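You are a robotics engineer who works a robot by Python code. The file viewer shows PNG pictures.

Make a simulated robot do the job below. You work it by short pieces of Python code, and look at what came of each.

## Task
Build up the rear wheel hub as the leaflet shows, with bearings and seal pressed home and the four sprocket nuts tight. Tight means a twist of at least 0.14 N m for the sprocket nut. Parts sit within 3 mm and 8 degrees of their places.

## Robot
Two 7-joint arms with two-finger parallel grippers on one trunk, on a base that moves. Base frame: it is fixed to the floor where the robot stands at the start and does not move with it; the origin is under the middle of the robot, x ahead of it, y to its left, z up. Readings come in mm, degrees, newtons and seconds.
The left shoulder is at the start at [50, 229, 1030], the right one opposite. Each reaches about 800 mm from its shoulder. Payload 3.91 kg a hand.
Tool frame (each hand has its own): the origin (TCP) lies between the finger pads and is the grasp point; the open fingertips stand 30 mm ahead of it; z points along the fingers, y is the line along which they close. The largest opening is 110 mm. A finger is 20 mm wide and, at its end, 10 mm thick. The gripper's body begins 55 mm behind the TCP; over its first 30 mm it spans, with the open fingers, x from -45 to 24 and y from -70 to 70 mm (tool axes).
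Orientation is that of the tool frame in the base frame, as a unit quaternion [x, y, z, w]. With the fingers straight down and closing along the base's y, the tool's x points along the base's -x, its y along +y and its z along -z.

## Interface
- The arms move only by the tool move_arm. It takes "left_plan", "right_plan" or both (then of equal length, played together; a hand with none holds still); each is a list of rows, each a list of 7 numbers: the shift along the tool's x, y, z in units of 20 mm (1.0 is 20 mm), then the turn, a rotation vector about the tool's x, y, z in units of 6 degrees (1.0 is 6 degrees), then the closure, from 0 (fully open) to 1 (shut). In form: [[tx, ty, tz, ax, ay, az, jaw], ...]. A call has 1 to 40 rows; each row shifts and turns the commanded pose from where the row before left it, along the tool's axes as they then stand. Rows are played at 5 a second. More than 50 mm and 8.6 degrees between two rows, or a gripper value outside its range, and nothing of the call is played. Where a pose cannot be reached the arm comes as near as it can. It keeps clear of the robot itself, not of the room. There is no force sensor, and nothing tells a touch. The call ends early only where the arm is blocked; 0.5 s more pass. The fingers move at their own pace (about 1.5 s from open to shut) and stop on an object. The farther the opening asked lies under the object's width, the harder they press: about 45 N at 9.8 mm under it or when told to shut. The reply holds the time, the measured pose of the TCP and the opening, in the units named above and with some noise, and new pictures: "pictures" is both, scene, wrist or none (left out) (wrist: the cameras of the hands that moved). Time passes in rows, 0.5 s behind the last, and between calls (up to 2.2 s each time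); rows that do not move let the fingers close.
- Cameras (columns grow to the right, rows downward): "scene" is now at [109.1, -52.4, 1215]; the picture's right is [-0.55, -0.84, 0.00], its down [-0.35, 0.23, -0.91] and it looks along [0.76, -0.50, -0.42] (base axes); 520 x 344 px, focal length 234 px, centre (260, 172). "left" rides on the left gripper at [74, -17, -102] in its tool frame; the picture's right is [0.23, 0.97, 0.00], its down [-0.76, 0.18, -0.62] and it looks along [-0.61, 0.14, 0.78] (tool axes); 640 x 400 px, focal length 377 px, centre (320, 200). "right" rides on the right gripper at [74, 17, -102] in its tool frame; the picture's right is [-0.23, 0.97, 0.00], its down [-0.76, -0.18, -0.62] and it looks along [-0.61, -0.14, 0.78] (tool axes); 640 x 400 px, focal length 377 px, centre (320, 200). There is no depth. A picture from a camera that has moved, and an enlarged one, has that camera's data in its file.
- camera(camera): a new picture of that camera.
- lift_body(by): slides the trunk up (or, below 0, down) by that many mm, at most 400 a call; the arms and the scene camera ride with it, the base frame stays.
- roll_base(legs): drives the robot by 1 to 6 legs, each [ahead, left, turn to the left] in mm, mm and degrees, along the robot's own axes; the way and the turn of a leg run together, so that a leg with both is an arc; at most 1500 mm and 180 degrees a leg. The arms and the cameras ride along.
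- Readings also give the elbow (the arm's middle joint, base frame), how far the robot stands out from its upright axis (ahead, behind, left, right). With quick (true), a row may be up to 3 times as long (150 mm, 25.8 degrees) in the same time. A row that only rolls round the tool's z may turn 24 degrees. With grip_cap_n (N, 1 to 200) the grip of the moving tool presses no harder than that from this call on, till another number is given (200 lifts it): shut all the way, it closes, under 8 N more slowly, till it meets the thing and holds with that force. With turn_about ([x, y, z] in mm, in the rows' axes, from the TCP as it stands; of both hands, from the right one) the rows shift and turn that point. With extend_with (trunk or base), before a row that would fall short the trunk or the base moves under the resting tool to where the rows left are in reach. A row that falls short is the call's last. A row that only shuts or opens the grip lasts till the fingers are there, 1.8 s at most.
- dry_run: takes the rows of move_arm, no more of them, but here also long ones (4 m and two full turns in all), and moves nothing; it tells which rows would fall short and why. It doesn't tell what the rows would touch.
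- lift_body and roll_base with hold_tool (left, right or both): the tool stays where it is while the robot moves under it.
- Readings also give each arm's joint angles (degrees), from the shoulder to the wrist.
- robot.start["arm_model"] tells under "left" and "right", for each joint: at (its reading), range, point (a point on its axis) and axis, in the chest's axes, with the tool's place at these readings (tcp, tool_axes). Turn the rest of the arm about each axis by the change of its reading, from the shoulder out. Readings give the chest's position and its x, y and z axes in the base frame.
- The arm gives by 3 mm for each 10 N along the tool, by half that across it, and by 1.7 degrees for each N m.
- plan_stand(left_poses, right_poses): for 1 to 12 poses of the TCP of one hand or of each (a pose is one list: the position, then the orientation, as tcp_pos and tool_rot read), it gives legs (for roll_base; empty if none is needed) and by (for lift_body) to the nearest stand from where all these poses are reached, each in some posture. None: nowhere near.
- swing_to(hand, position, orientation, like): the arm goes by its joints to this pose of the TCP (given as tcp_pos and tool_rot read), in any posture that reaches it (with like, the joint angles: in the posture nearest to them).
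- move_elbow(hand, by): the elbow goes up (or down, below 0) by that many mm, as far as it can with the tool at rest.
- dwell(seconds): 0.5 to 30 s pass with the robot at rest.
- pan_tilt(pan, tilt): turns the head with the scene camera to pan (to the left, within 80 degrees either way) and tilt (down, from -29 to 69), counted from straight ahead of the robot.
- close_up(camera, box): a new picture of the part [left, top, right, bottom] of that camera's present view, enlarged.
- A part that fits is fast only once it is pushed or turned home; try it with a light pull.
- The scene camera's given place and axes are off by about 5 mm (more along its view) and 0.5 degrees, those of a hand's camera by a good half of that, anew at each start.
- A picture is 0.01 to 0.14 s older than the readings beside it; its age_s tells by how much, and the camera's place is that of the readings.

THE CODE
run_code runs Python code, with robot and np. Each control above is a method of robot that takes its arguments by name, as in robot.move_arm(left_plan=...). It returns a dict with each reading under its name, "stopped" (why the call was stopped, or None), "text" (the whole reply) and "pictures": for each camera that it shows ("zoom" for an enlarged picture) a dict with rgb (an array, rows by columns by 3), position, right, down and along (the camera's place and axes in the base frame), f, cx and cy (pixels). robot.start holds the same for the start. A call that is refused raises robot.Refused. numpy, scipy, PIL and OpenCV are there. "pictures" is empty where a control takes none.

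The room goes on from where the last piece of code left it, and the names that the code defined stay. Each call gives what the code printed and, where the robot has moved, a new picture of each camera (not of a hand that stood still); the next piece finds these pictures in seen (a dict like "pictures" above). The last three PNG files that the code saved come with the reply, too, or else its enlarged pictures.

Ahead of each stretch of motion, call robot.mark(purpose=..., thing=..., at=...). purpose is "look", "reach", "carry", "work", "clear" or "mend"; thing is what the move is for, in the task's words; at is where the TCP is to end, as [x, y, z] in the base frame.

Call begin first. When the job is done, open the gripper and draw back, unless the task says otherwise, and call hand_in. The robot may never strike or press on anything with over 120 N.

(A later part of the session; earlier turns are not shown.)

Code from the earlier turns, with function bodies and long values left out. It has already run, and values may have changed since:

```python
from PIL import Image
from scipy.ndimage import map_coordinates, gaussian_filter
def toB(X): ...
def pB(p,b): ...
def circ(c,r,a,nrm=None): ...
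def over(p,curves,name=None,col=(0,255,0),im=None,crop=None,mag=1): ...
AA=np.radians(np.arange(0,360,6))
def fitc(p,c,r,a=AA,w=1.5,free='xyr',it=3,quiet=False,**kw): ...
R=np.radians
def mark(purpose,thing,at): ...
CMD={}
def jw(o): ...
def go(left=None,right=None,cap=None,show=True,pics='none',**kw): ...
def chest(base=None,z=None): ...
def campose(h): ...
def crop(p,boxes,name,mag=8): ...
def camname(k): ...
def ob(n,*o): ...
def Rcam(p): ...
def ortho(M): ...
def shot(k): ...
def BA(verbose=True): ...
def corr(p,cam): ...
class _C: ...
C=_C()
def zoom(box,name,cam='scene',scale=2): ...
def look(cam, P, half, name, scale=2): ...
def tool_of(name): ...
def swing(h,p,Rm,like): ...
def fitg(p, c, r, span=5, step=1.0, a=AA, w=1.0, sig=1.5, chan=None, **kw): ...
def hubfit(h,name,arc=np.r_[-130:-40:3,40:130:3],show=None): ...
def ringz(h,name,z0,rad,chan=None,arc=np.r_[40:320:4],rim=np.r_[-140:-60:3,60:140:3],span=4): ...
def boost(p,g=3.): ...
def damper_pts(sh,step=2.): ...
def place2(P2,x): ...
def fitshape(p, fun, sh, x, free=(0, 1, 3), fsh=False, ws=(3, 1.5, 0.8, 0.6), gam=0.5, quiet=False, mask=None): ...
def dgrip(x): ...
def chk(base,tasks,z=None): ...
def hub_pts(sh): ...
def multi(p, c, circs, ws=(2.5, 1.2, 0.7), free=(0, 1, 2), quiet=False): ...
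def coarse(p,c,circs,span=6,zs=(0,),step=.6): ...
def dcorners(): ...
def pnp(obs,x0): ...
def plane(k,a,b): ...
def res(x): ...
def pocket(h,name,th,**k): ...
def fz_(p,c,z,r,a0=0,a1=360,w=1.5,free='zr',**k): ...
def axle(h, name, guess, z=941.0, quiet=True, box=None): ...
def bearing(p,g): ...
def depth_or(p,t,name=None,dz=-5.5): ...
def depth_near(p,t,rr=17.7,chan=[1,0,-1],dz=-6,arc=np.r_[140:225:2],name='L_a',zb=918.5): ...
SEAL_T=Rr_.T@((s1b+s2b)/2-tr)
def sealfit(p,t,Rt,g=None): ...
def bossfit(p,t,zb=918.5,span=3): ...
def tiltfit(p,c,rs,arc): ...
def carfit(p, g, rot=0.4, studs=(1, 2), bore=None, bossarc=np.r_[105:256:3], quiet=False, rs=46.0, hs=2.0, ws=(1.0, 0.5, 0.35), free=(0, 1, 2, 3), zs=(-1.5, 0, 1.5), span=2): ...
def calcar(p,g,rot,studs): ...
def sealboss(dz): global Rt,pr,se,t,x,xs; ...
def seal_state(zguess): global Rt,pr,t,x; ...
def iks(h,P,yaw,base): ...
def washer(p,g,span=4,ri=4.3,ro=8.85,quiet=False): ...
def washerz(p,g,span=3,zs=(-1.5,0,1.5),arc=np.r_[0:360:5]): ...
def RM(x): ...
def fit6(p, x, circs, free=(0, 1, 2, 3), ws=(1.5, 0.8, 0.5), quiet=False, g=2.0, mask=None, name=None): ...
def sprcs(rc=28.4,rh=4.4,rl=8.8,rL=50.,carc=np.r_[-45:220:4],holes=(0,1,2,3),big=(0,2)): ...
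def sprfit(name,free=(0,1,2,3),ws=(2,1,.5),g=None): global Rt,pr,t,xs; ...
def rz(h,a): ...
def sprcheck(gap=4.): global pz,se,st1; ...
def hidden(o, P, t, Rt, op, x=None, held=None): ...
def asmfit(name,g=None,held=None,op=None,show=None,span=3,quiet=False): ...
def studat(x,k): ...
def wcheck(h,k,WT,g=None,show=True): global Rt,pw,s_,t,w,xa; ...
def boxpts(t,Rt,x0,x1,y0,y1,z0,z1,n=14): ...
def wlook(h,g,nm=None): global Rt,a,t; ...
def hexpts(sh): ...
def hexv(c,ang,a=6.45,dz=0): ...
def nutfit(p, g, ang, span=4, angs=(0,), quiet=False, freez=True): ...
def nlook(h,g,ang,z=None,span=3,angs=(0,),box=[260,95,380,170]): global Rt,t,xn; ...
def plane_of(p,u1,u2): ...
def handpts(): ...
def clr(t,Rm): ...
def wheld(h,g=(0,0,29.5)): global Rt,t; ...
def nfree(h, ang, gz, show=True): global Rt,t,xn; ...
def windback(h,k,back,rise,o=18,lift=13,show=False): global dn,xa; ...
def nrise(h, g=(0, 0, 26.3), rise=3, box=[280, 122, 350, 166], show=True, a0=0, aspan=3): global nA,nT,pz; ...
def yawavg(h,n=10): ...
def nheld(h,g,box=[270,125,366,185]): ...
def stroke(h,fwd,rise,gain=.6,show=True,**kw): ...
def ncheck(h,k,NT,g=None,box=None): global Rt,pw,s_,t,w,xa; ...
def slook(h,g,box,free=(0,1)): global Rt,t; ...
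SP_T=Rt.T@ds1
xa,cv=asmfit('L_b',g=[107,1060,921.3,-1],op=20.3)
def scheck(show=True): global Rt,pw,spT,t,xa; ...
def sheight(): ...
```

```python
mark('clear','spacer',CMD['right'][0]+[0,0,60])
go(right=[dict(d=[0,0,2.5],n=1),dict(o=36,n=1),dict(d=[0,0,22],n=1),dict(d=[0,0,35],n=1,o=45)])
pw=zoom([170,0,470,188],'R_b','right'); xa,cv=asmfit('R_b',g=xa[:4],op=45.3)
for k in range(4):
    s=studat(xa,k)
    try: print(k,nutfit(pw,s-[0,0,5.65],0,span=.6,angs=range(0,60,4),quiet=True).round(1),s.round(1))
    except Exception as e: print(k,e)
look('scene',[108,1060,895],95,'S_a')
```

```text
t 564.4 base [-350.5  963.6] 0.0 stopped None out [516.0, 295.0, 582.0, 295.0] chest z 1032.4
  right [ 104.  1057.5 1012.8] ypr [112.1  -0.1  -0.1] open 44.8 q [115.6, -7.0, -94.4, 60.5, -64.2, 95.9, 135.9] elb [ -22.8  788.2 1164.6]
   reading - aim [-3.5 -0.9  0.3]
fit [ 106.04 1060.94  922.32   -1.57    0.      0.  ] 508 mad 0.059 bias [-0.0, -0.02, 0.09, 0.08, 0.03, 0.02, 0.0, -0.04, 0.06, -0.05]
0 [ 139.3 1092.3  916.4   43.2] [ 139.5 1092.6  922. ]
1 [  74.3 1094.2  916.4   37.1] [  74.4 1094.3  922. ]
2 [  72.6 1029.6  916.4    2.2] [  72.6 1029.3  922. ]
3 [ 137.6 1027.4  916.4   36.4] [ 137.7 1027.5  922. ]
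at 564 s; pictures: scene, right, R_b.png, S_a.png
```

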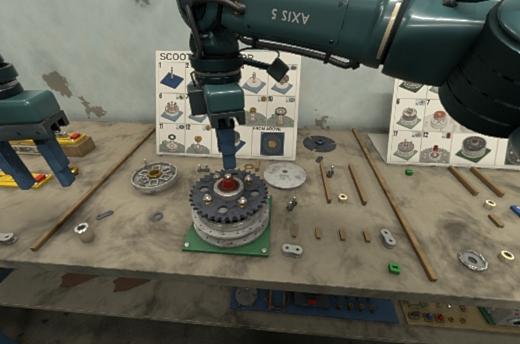

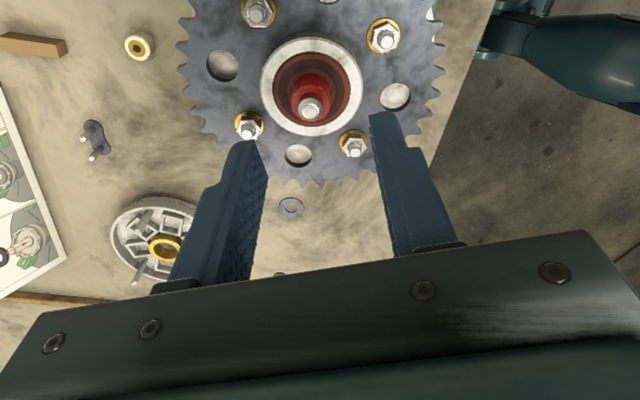

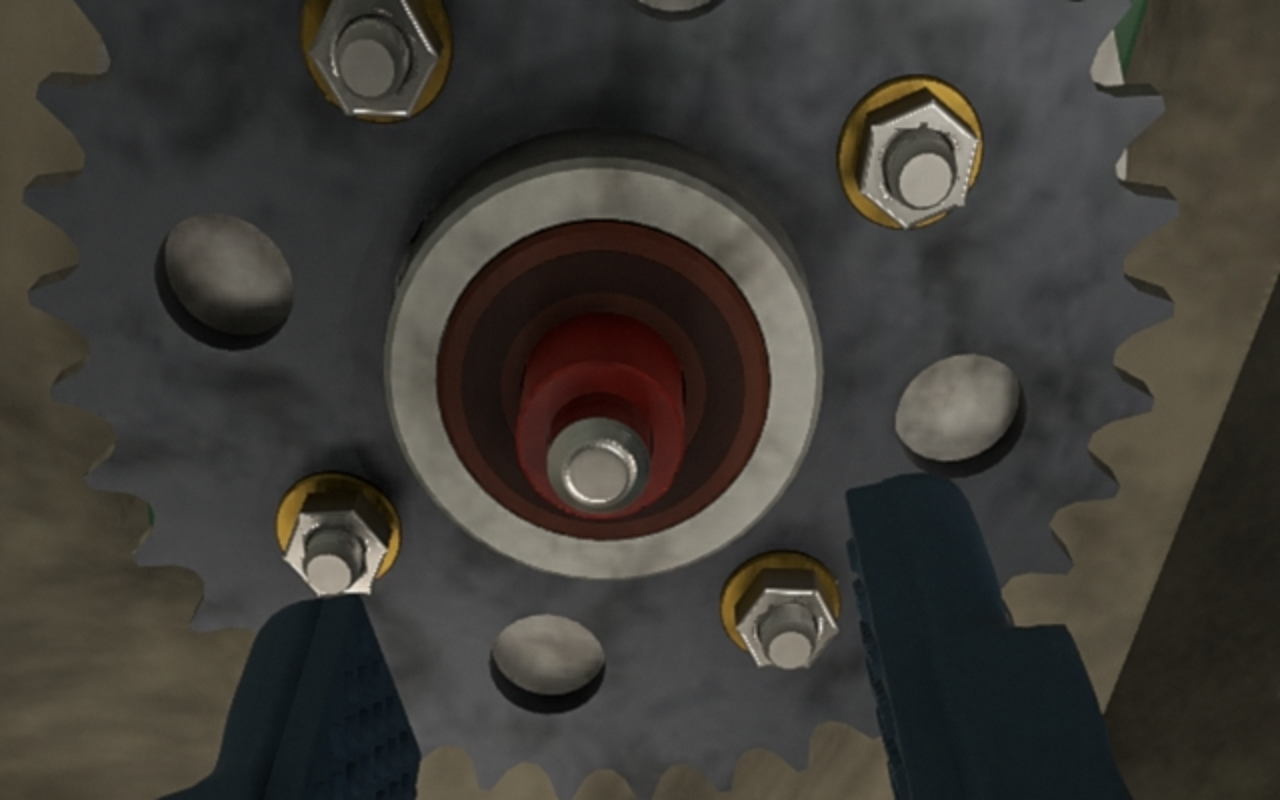

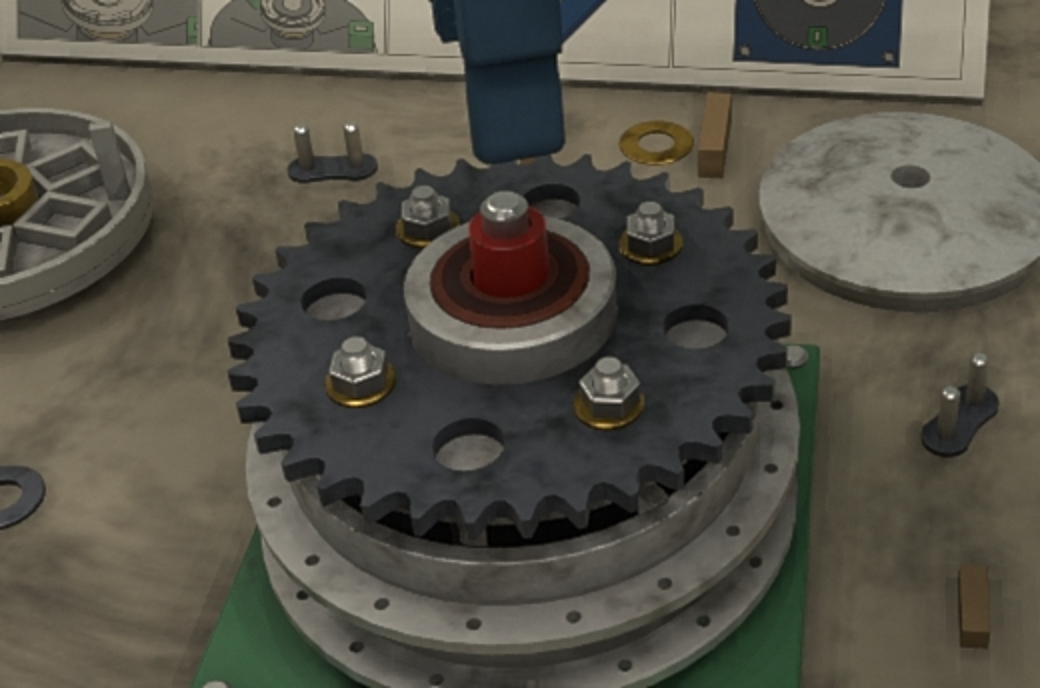

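```python
import linecache,re
hits=0
for k,v in list(linecache.cache.items()):
    if k.startswith('code') and len(v)>2:
        txt=''.join(v[2])
        if re.search(r'seal|SEAL',txt) and int(k[4:])<200:
            for ln in v[2]:
                if re.search(r'seal|SEAL|S_T',ln): print(k,ln.strip()[:230]); hits+=1
print(hits)
```

```text
code9 'w1':(b4,479,491),'w2':(b4,880,409),'w3':(b6,847,237),'w4':(b6,148,156),'seal':(b4,415,203),'cylR':(b4,597,368),'blue':(b4,817,500),'red':(b5,497,408),'brass':(b5,655,450),'sprocket':(b5,625,138),'spO':(b5,180,410),'spR':(b5,668,5
code88 p=C['S3_a']; cs_,rs=fitg(p,onB(p,150,122,825.3),10,span=4); SEAL=cs_; print(onB(p,150,122,825.3))
code88 chk([-340,500,10],[('seal','right',SEAL+[0,0,25],0),('sealhi','right',SEAL+[0,0,75],0),('car','left',CAR+[0,0,14],96),('carhi','left',CAR+[0,0,120],96)])
code88 mark('reach','carrier and seal',[150,1150,1015])
code88 r=drive(-338,500,10,'reach','carrier and seal','left')
code93 Rr=[dict(p=[SEAL[0],SEAL[1],930],R=ori(0),o=58,n=5),dict(p=[SEAL[0],SEAL[1],878],n=2)]
code93 pr=look('right',[SEAL[0],SEAL[1],825],45,'R_seal')
code94 s1,q1=fitg(pr,[SEAL[0],SEAL[1],825.3],13,span=5,free='xyr',w=1.2)
code94 print(tool_of('R_seal')[0],ypr(tool_of('R_seal')[1]))
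code95 tl,Rl=tool_of('L_car'); tr,Rr_=tool_of('R_seal')
code95 pr=look('right',[SEAL[0],SEAL[1],825],40,'R_seal2')
code95 tr,Rr_=tool_of('R_seal2'); print(tr,ypr(Rr_),Rr_.T@(s2b-tr))
code96 pr=look('right',[SEAL[0],SEAL[1],825],40,'R_seal3')
code96 tr,Rr_=tool_of('R_seal3'); print(tr,ypr(Rr_),Rr_.T@(s2b-tr))
code121 SEAL_T=Rr_.T@((s1b+s2b)/2-tr); print('seal in tool',SEAL_T)
code121 mark('carry','seal',[HUB[0],HUB[1],950])
code126 mark('carry','seal',[HUB[0],HUB[1],950])
code127 def sealfit(p,t,Rt,g=None):
code127 g=t+Rt@SEAL_T if g is None else g
code127 se=sealfit(pr,t,Rt); bs=bossfit(pr,t); print('boss-seal',bs-se,Rt.T@(se-t))
code128 se=sealfit(pr,t,Rt); bs=bossfit(pr,t,zb=se[2]-9,span=2); print('boss-seal',bs-se,Rt.T@(se-t))
code129 se=sealfit(pr,t,Rt); bs=bossfit(pr,t,zb=se[2]-8.3,span=2); print('boss-seal',bs-se,Rt.T@(se-t))
code130 se=sealfit(pr,t,Rt)
code130 bs=multi(pr,coarse(pr,se-[0,0,4.4],[(27.95,-.9,az+np.r_[115:246:3],None),(27.05,0,az+np.r_[105:256:3],None)],span=1.5,zs=(-1,0,1),step=.3),[(27.05,0,az+np.r_[105:256:3],None),(27.95,-.9,az+np.r_[115:246:3],None)],ws=(.45,.3)); pri
code131 def sealboss(dz):
code131 se=sealfit(pr,t,Rt)
code131 bs=multi(pr,coarse(pr,se-[0,0,dz],cs,span=1.5,zs=(-2,-1,0,1,2),step=.3),cs,ws=(.45,.3)); print('boss-seal',bs-se,Rt.T@(se-t))
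code131 sealboss(7.5)
code132 sealboss(8.3)
code132 p0=C['R_seal2']; x0=tiltfit(p0,np.array([307.1,349,825.65]),(13.12,18.25),np.r_[0:360:3])
code133 se=sealfit(pr,t,Rt); xs=tiltfit(pr,se,(13.12,18.25),np.r_[35:325:3])
code133 x,cv=carfit(pr,se-[0,0,8]); print('boss - seal',x[:3]-xs[:3])
code134 x,cv=carfit(pr,se-[0,0,8],rs=46.3,hs=1.0); print('boss - seal',x[:3]-xs[:3])
code135 def sealboss(dz):
code135 se=sealfit(pr,t,Rt); xs=tiltfit(pr,se,(13.12,18.25),np.r_[35:325:3])
code135 x,cv=carfit(pr,se-[0,0,dz],rot=.2,rs=46.3,hs=1.,zs=(-3,-1.5,0,1.5,3)); print('boss - seal',x[:3]-xs[:3],'boss-tool',x[:3]-t)
code135 sealboss(5)
code136 p0=C['R_seal2']; ci,ri=fitc(p0,[307.1,349,825.7],10.45,free='r',a=R(np.r_[-70:70:4]),w=.6); cbm,_=fitc(p0,ci-[0,0,7],ri,a=R(np.r_[-60:60:4]),free='z',w=1.2); print('thick',ci[2]-cbm[2])
code137 sealboss(5)
code138 mark('work','seal',[HUB[0],HUB[1],950])
code138 xs=tiltfit(pr,c,(13.12,18.25),arc); print('seal-boss',xs[:3]-x[:3],'boss-tool',x[:3]-t)
code139 def seal_state(zguess):
code139 c=multi(pr,c,[(13.12,0,arc,None),(18.25,0,arc,None)],ws=(.5,.3),free=(2,)); print('seal above boss (centred)',c[2]-x[2],'boss-tool',x[:3]-t)
code139 seal_state(31.5)
code140 seal_state(32)
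code141 mark('clear','seal',[HUB[0],HUB[1],995])
code141 pr=zoom([190,0,450,162],'R_sealdone','right')
code142 p=C['R_sealdone']; t,Rt=tool_of('R_sealdone')
code142 ir,rr=fitc(p,c-[0,0,8.3],8.9,a=R(np.r_[50:100:3,255:300:3]),free='zr',w=.8,chan=[1,0,-1]); print('bearing top below seal top',c[2]-ir[2])
code142 ib,_=fitc(p,c-[0,0,8],10.5,a=R(np.r_[40:70:2,280:305:2]),free='z',w=.6,chan=[1,1,0]); print('seal bottom',c[2]-ib[2])
code143 c=multi(p,t+Rt@SEAL_T,[(13.12,0,np.r_[0:360:3],None),(18.25,0,np.r_[30:330:3],None)],ws=(.6,.3))
code143 p=C['R_sealdone']; t,Rt=tool_of('R_sealdone')
code143 print('seal-boss',c-x[:3],'centred',c[2]-x[2]+(c[0]-x[0])*(oo[2]-c[2])/(c[0]-oo[0]))
code164 print('seal - sprocket',se-x2[:3])
code171 print('sprocket top below seal top',xc[2]-x2[2],x2[:2]-xc[:2]); over(pr,cv+cv2_,'o1')
55
at 564 s; pictures: none, as the robot has not moved
```

```python
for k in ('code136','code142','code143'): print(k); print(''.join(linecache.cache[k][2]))
p0=C['R_seal2']; ci,ri=fitc(p0,[307.1,349,825.7],10.45,free='r',a=R(np.r_[-70:70:4]),w=.6); cbm,_=fitc(p0,ci-[0,0,7],ri,a=R(np.r_[-60:60:4]),free='z',w=1.2); print('thick',ci[2]-cbm[2])
over(C['R_sealdone'],[],'o1'); over(p0,[circ(ci,ri,AA[::2]),circ(cbm,ri,AA[::2])],'o2')
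```

```text
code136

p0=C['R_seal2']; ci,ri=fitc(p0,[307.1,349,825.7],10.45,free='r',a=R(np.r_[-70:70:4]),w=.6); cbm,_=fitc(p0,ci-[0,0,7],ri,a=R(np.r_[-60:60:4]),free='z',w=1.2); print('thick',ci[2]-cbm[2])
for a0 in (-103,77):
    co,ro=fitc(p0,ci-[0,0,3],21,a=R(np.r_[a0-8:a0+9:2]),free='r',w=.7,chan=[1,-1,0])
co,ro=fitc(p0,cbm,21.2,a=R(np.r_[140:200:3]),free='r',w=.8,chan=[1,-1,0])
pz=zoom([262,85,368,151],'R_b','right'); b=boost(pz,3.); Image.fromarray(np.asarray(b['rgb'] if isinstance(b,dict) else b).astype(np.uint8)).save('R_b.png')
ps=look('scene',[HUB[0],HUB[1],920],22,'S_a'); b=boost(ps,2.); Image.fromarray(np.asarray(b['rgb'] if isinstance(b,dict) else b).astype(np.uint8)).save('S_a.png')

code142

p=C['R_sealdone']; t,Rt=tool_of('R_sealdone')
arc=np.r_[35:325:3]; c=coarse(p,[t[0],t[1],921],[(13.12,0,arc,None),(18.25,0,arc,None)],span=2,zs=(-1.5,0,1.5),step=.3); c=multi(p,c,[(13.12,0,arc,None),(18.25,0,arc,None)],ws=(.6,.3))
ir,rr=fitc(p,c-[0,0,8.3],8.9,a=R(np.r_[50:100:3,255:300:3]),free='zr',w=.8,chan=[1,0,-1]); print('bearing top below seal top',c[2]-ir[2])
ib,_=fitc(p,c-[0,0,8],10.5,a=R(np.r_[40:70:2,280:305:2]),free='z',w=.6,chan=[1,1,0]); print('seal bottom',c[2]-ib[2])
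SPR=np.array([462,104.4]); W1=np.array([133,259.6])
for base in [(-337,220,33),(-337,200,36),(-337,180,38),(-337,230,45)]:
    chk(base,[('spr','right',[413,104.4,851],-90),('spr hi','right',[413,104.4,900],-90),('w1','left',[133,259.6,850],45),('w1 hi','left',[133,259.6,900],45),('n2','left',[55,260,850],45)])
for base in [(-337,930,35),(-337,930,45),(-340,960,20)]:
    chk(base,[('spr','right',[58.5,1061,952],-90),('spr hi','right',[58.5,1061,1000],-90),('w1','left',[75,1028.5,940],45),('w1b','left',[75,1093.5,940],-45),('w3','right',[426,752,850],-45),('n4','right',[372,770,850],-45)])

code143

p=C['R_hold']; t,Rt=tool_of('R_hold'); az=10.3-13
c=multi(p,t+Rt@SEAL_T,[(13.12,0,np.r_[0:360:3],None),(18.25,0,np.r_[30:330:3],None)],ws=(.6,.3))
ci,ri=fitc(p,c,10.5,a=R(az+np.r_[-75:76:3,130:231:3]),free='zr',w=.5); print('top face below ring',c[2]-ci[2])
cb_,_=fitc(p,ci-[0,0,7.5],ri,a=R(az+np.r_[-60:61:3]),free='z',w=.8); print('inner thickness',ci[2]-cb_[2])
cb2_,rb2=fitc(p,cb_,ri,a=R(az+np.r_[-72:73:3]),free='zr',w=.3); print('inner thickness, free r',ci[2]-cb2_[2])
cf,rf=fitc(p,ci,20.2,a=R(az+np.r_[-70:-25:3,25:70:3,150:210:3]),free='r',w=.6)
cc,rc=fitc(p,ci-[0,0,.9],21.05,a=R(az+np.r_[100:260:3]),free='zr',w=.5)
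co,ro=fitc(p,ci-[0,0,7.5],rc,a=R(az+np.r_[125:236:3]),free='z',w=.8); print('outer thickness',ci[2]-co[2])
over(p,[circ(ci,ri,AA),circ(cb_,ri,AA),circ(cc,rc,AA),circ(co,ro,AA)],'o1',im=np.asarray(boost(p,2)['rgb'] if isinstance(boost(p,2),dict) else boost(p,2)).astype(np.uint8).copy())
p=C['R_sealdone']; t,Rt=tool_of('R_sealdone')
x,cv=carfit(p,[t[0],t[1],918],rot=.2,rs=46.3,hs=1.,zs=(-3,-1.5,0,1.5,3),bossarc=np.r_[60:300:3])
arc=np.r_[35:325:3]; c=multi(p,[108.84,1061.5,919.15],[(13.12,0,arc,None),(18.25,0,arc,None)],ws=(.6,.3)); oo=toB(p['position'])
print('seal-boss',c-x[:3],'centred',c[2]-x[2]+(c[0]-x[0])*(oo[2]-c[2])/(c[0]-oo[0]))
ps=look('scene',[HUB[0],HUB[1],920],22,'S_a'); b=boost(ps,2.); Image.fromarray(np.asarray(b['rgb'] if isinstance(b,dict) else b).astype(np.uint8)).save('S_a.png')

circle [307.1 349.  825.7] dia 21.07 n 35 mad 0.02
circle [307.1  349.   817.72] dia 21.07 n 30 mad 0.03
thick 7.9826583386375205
at 564 s; pictures: o1.png, o2.png
```

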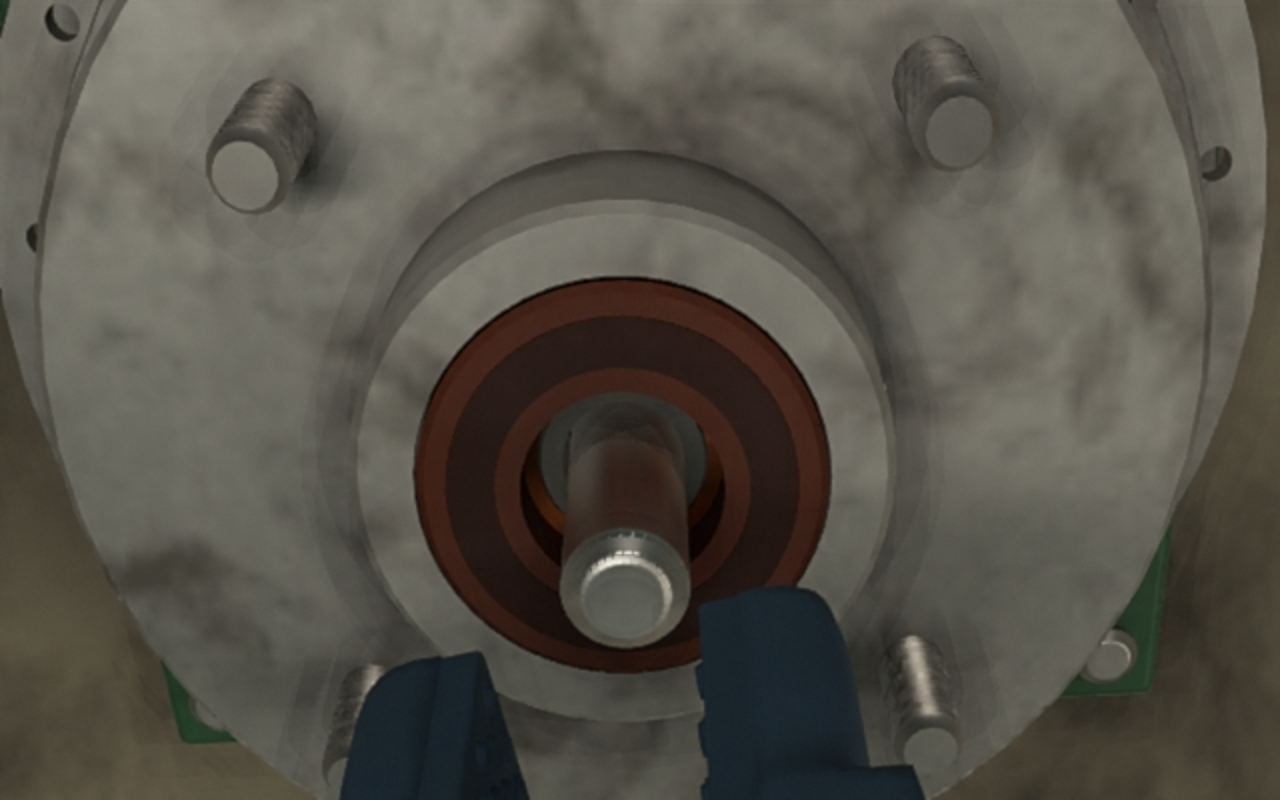

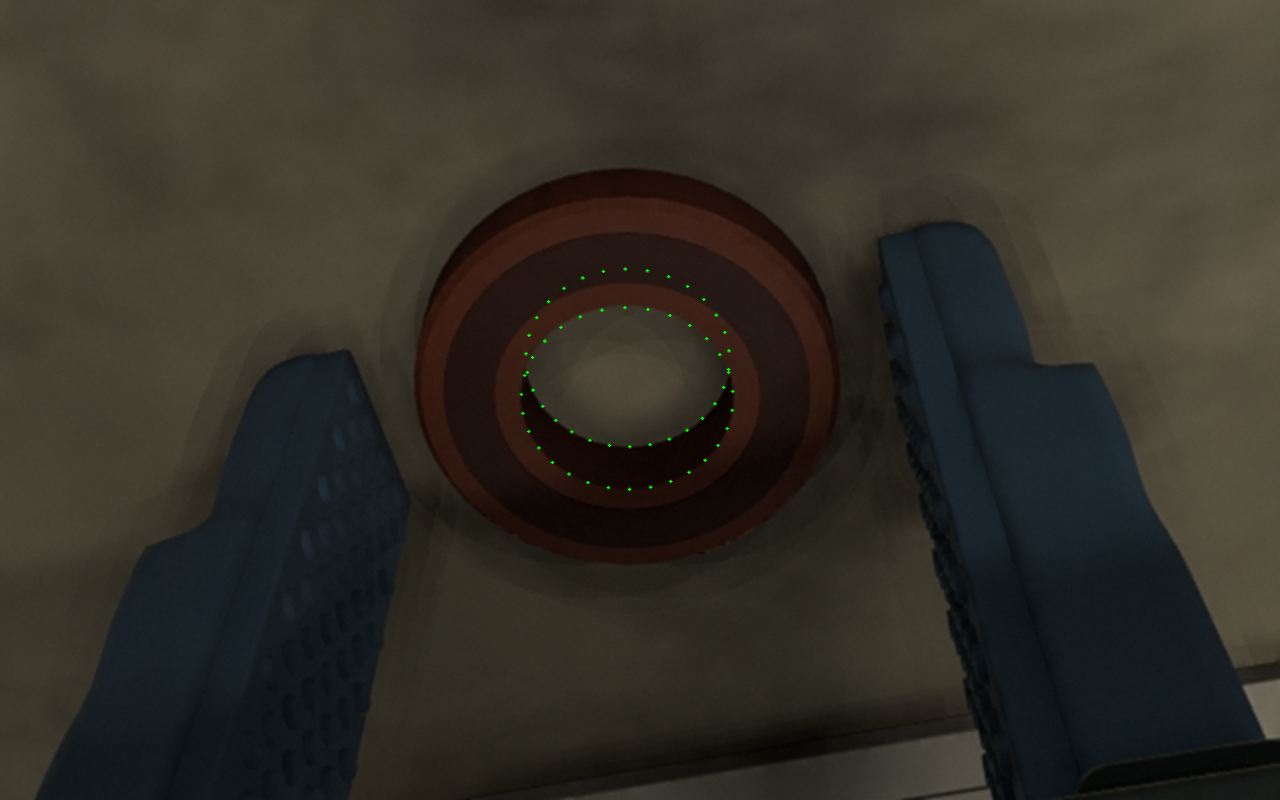

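```python
p=C['R_sealdone']; t,Rt=tool_of('R_sealdone')
arc=np.r_[35:325:3]; c=coarse(p,[t[0],t[1],921],[(13.12,0,arc,None),(18.25,0,arc,None)],span=2,zs=(-1.5,0,1.5),step=.3); c=multi(p,c,[(13.12,0,arc,None),(18.25,0,arc,None)],ws=(.6,.3))
ir,rr=fitc(p,c-[0,0,8.3],8.9,a=R(np.r_[50:100:3,255:300:3]),free='zr',w=.8,chan=[1,0,-1]); print('bearing top below seal top',c[2]-ir[2])
ib,_=fitc(p,c-[0,0,8],10.5,a=R(np.r_[40:70:2,280:305:2]),free='z',w=.6,chan=[1,1,0]); print('seal bottom',c[2]-ib[2])
ph=zoom([255,45,365,135],'R_a','right'); ps=zoom([216,170,242,198],'S_b','scene')
for nm,pp in (('R_a',ph),('S_b',ps)):
    Image.fromarray(np.clip(255*(np.asarray(pp['rgb'])/255.)**.55,0,255).astype(np.uint8)).save(nm+'.png')
print(toB(ph['position']),toB(ps['position']))
```

```text
multi [ 108.84 1061.5   919.15] 188 mad 0.03
circle [ 108.84 1061.5   910.15] dia 18.18 n 32 mad 0.03
bearing top below seal top 9.007256373653604
circle [ 108.84 1061.5   911.53] dia 21.00 n 28 mad 0.03
seal bottom 7.629223860237516
[ 114.3  979.3 1117.4] [-230.4  969.5 1204. ]
at 564 s; pictures: R_a.png, S_b.png
```

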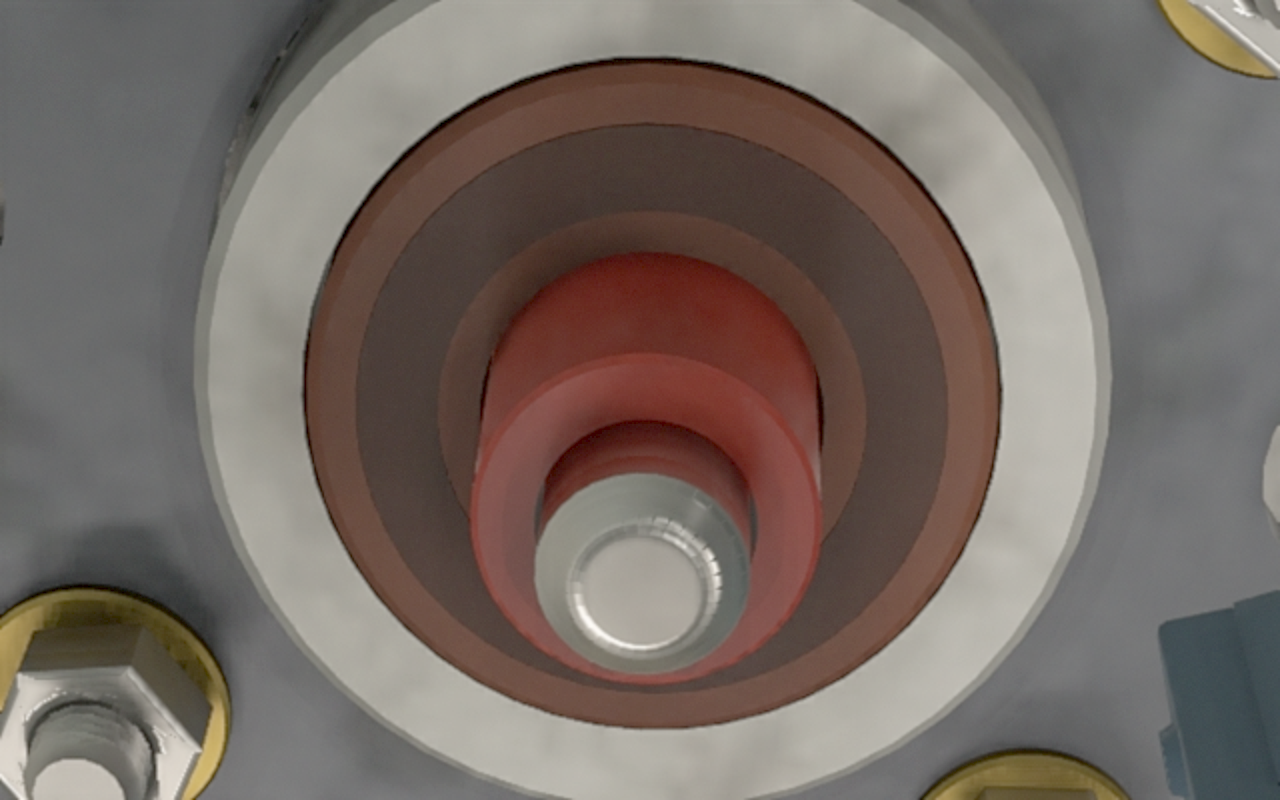

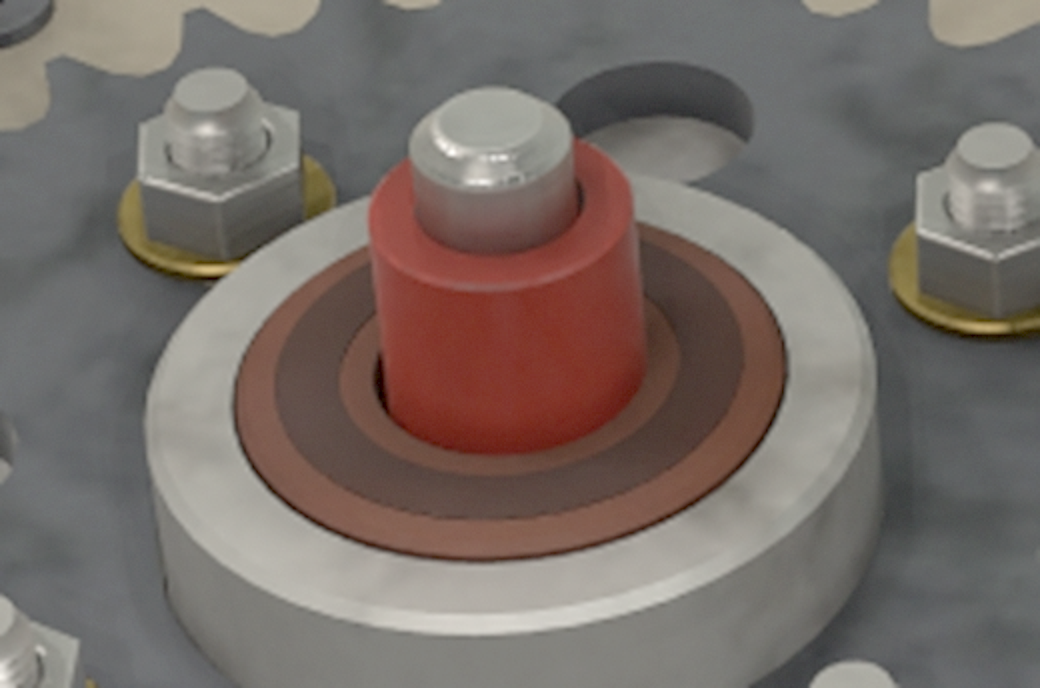

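```python
p=C['R_hold']; t,Rt=tool_of('R_hold'); az=10.3-13
c=multi(p,t+Rt@SEAL_T,[(13.12,0,np.r_[0:360:3],None),(18.25,0,np.r_[30:330:3],None)],ws=(.6,.3))
ci,ri=fitc(p,c,10.5,a=R(az+np.r_[-75:76:3,130:231:3]),free='zr',w=.5); print('top face below ring',c[2]-ci[2])
cb_,_=fitc(p,ci-[0,0,7.5],ri,a=R(az+np.r_[-60:61:3]),free='z',w=.8); print('inner thickness',ci[2]-cb_[2])
cb2_,rb2=fitc(p,cb_,ri,a=R(az+np.r_[-72:73:3]),free='zr',w=.3); print('inner thickness, free r',ci[2]-cb2_[2])
cf,rf=fitc(p,ci,20.2,a=R(az+np.r_[-70:-25:3,25:70:3,150:210:3]),free='r',w=.6)
cc,rc=fitc(p,ci-[0,0,.9],21.05,a=R(az+np.r_[100:260:3]),free='zr',w=.5)
co,ro=fitc(p,ci-[0,0,7.5],rc,a=R(az+np.r_[125:236:3]),free='z',w=.8); print('outer thickness',ci[2]-co[2])
q=dict(p); q['rgb']=255*(np.asarray(p['rgb'])/255.)**.55
over(q,[circ(ci,ri,AA[::2]),circ(cb_,ri,AA[::2]),circ(cc,rc,AA[::2]),circ(co,ro,AA[::2])],'o1')
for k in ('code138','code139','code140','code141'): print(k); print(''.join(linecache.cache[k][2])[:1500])
```

```text
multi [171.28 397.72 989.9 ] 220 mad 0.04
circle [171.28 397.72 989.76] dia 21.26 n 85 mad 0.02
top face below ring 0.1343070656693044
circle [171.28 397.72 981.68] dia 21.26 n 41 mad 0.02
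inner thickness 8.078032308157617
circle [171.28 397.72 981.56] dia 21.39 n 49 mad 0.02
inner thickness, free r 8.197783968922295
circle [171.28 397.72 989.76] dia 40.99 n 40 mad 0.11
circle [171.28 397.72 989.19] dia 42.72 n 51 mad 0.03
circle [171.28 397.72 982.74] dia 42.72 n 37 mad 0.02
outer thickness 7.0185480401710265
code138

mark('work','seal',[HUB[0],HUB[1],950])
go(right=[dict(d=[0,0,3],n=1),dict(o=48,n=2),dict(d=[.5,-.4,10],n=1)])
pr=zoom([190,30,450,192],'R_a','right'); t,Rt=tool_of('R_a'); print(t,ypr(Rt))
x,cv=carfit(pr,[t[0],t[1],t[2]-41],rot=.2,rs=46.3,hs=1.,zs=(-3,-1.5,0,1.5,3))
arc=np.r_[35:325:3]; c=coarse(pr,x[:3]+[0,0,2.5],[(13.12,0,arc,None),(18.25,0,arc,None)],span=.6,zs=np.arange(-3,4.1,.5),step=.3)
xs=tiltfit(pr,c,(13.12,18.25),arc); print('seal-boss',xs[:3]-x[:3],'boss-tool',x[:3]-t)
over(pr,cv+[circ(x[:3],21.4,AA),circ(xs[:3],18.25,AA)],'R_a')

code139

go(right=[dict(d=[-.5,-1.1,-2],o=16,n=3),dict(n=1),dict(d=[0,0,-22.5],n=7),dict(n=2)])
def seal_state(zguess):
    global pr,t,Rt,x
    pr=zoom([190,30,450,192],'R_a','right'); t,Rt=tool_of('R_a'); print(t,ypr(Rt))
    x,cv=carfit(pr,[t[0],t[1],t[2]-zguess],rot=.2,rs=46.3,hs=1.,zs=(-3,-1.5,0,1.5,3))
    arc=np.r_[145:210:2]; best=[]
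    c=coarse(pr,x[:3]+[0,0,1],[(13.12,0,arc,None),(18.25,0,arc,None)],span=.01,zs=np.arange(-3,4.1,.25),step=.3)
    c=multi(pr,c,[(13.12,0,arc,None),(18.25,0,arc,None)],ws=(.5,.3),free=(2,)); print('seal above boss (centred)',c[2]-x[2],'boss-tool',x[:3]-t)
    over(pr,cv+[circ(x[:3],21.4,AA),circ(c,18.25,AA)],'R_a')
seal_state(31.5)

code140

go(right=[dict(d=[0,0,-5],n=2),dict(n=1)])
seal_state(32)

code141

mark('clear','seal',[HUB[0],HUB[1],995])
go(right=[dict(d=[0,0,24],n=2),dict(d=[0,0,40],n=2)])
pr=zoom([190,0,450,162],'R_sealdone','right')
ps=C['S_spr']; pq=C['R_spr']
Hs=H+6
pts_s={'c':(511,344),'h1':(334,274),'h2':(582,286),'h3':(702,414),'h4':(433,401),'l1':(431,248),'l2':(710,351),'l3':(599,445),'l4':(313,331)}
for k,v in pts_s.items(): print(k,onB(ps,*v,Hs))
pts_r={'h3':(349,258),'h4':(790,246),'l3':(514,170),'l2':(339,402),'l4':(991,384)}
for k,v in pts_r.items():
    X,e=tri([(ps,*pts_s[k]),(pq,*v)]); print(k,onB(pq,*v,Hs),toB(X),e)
at 564 s; pictures: o1.png
```

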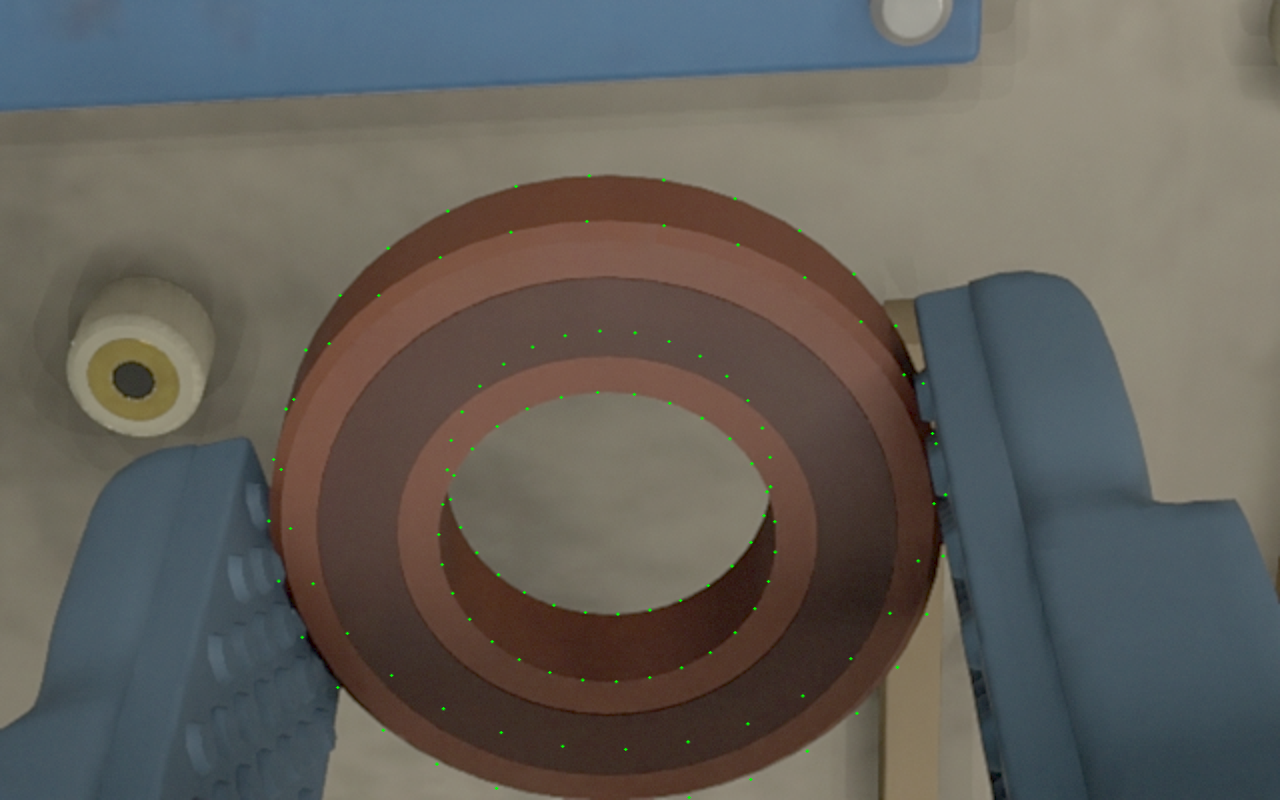

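```python
res={}
for nm,cam,box in (('R_a','right',[255,45,365,135]),('S_b','scene',[214,168,244,198])):
    p=zoom(box,nm,cam); o=toB(p['position']); az=np.degrees(np.arctan2(xa[1]-o[1],xa[0]-o[0]))
    g=xa[:3].copy() if cam=='right' else np.array([108.3,1060,920.5])
    arc=az+(np.r_[55:306:3] if cam=='right' else np.r_[75:286:3])
    cs=[(12.95,0,arc,None),(18.,0,az+np.r_[45:316:3],None)]
    c=coarse(p,g,cs,span=3,step=.2); c=multi(p,c,cs,ws=(.5,.3),free=(0,1),quiet=True)
    for r in (12.95,18.): fitc(p,c,r,a=R(arc),free='r',w=.4)
    out=[]
    for r,a_,dz in ((6.4,np.r_[95:266:3],0),(9.65,np.r_[60:301:3],0)):
        g2=coarse(p,c+[0,0,15.3],[(r,0,az+a_,None)],span=1.,step=.1)
        c2,r2=fitc(p,g2,r,a=R(az+a_),free='xyr',w=.25); out.append(c2-c)
    res[nm]=(o-c,out); print(nm,np.round(out,2))
    q=dict(p); q['rgb']=255*(np.asarray(p['rgb'])/255.)**.55
    over(q,[circ(c,12.95,R(arc)),circ(c,18,R(arc)),circ(c+out[0],6.4,AA[::2]),circ(c+out[1],9.65,AA[::2])],nm)
for i in range(2):
    A=np.zeros((3,3)); b=np.zeros(3)
    for nm in res:
        o,out=res[nm]; d=out[i]-o; d/=np.linalg.norm(d); M=np.eye(3)-np.outer(d,d); A+=M; b+=M@o
    print('spacer top - seal ring',np.linalg.solve(A,b).round(2))
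```

```text
circle [ 106.01 1060.96  922.32] dia 25.89 n 84 mad 0.02
circle [ 106.01 1060.96  922.32] dia 35.97 n 84 mad 0.02
circle [ 106.11 1060.63  937.62] dia 12.73 n 57 mad 0.01
circle [ 106.17 1060.43  937.62] dia 19.90 n 67 mad 0.02
R_a [[ 0.1 -0.3 15.3]
 [ 0.1 -0.5 15.3]]
circle [ 108.24 1060.8   920.5 ] dia 25.93 n 71 mad 0.05
circle [ 108.24 1060.8   920.5 ] dia 36.34 n 71 mad 0.05
circle [ 108.96 1060.45  935.8 ] dia 12.83 n 55 mad 0.03
circle [ 108.41 1060.29  935.8 ] dia 19.96 n 70 mad 0.03
S_b [[ 0.7 -0.3 15.3]
 [ 0.2 -0.5 15.3]]
spacer top - seal ring [ 0.1 -0.5 15.8]
spacer top - seal ring [ 0.2 -0.5 15.3]
at 564 s; pictures: R_a.png, S_b.png
```

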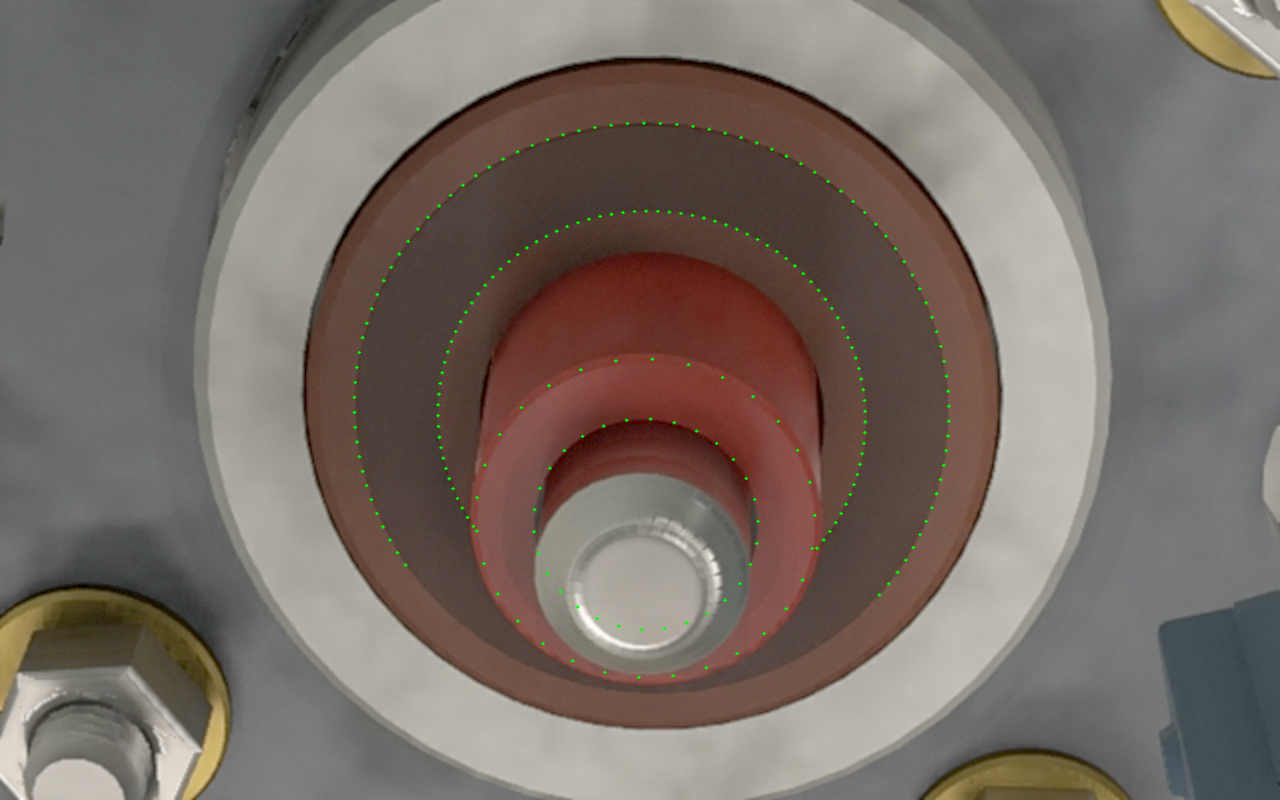

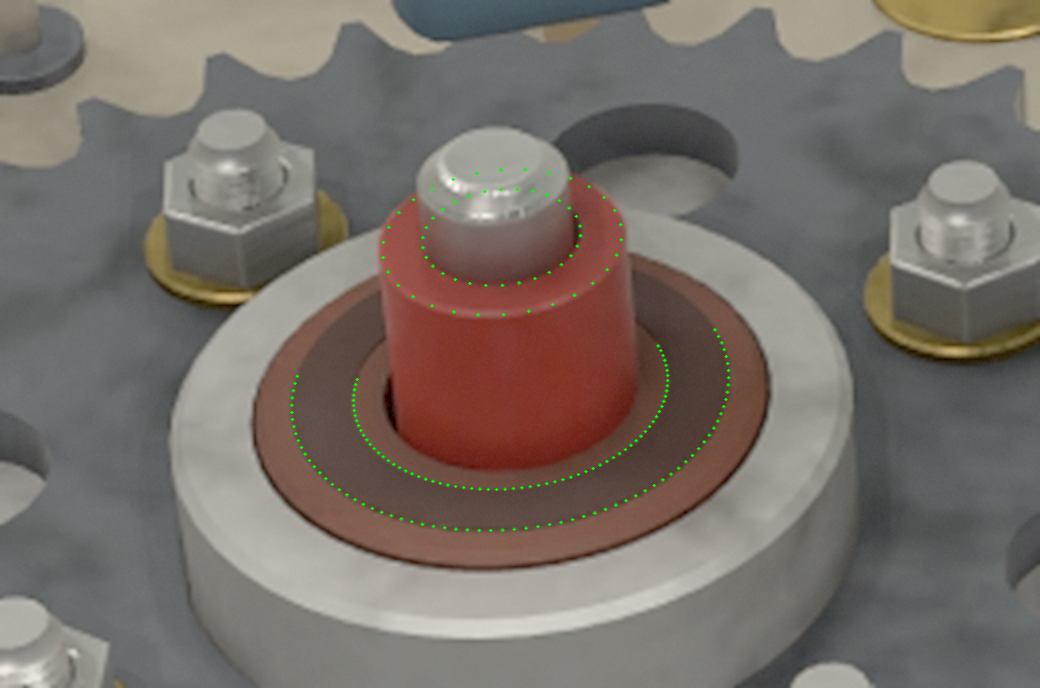

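```python
mark('clear','rear wheel hub',[10,830,1020])
go(right=[dict(p=[10,830,1020],n=7)])
look('scene',[108,1060,880],110,'S_a')
zoom([395,50,520,170],'S_b','scene')
```

```text
t 566.2 base [-350.5  963.6] 0.0 stopped None out [419.0, 295.0, 583.0, 471.0] chest z 1035.3
  right [   9.3  832.8 1017. ] ypr [112.1   0.   -0.2] open 44.8 q [121.7, 39.9, -92.6, 113.7, -60.7, 96.1, 142.9] elb [ -86.9  547.9 1165.7]
   reading - aim [-0.7  2.8 -3. ]
at 566 s; pictures: scene, right, S_a.png, S_b.png
```

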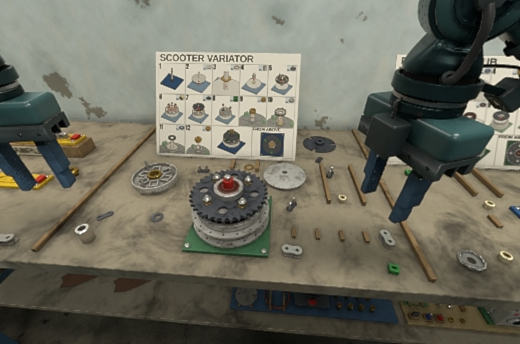

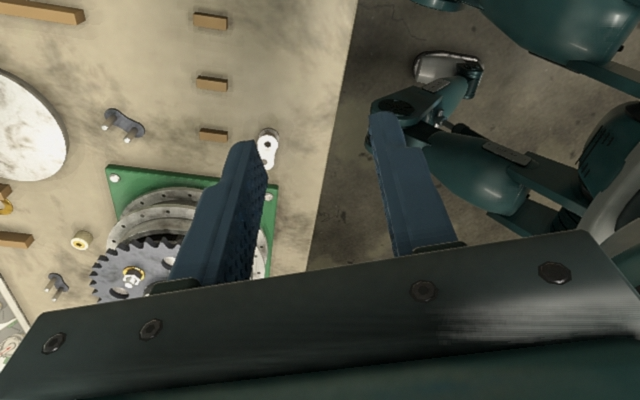

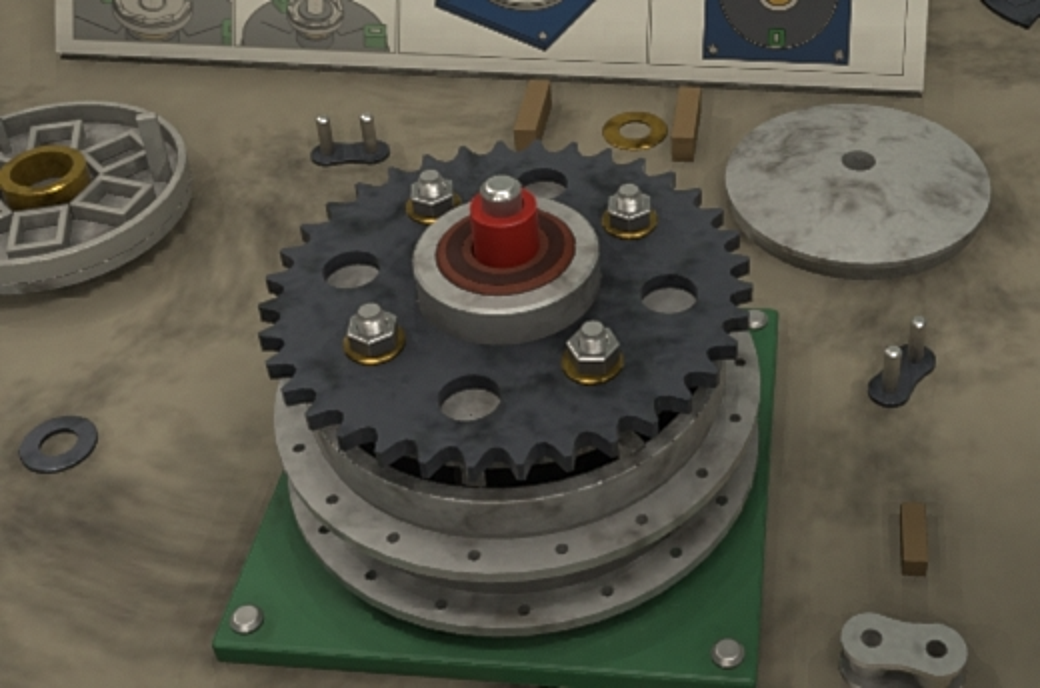

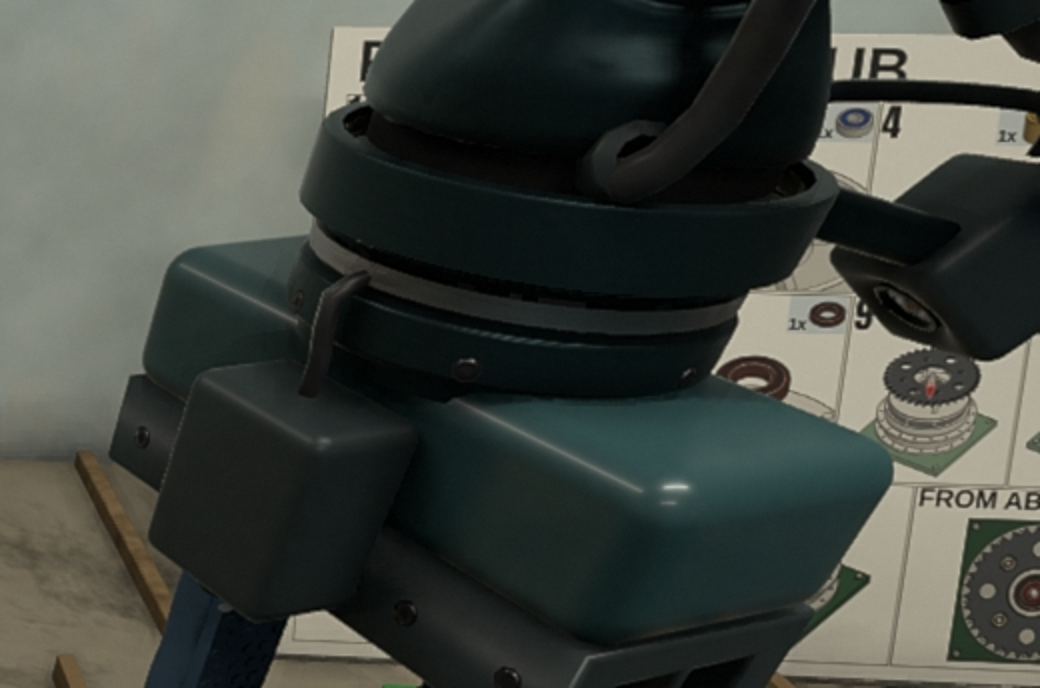

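Request:
hand_in()

```text
Handed in.
```

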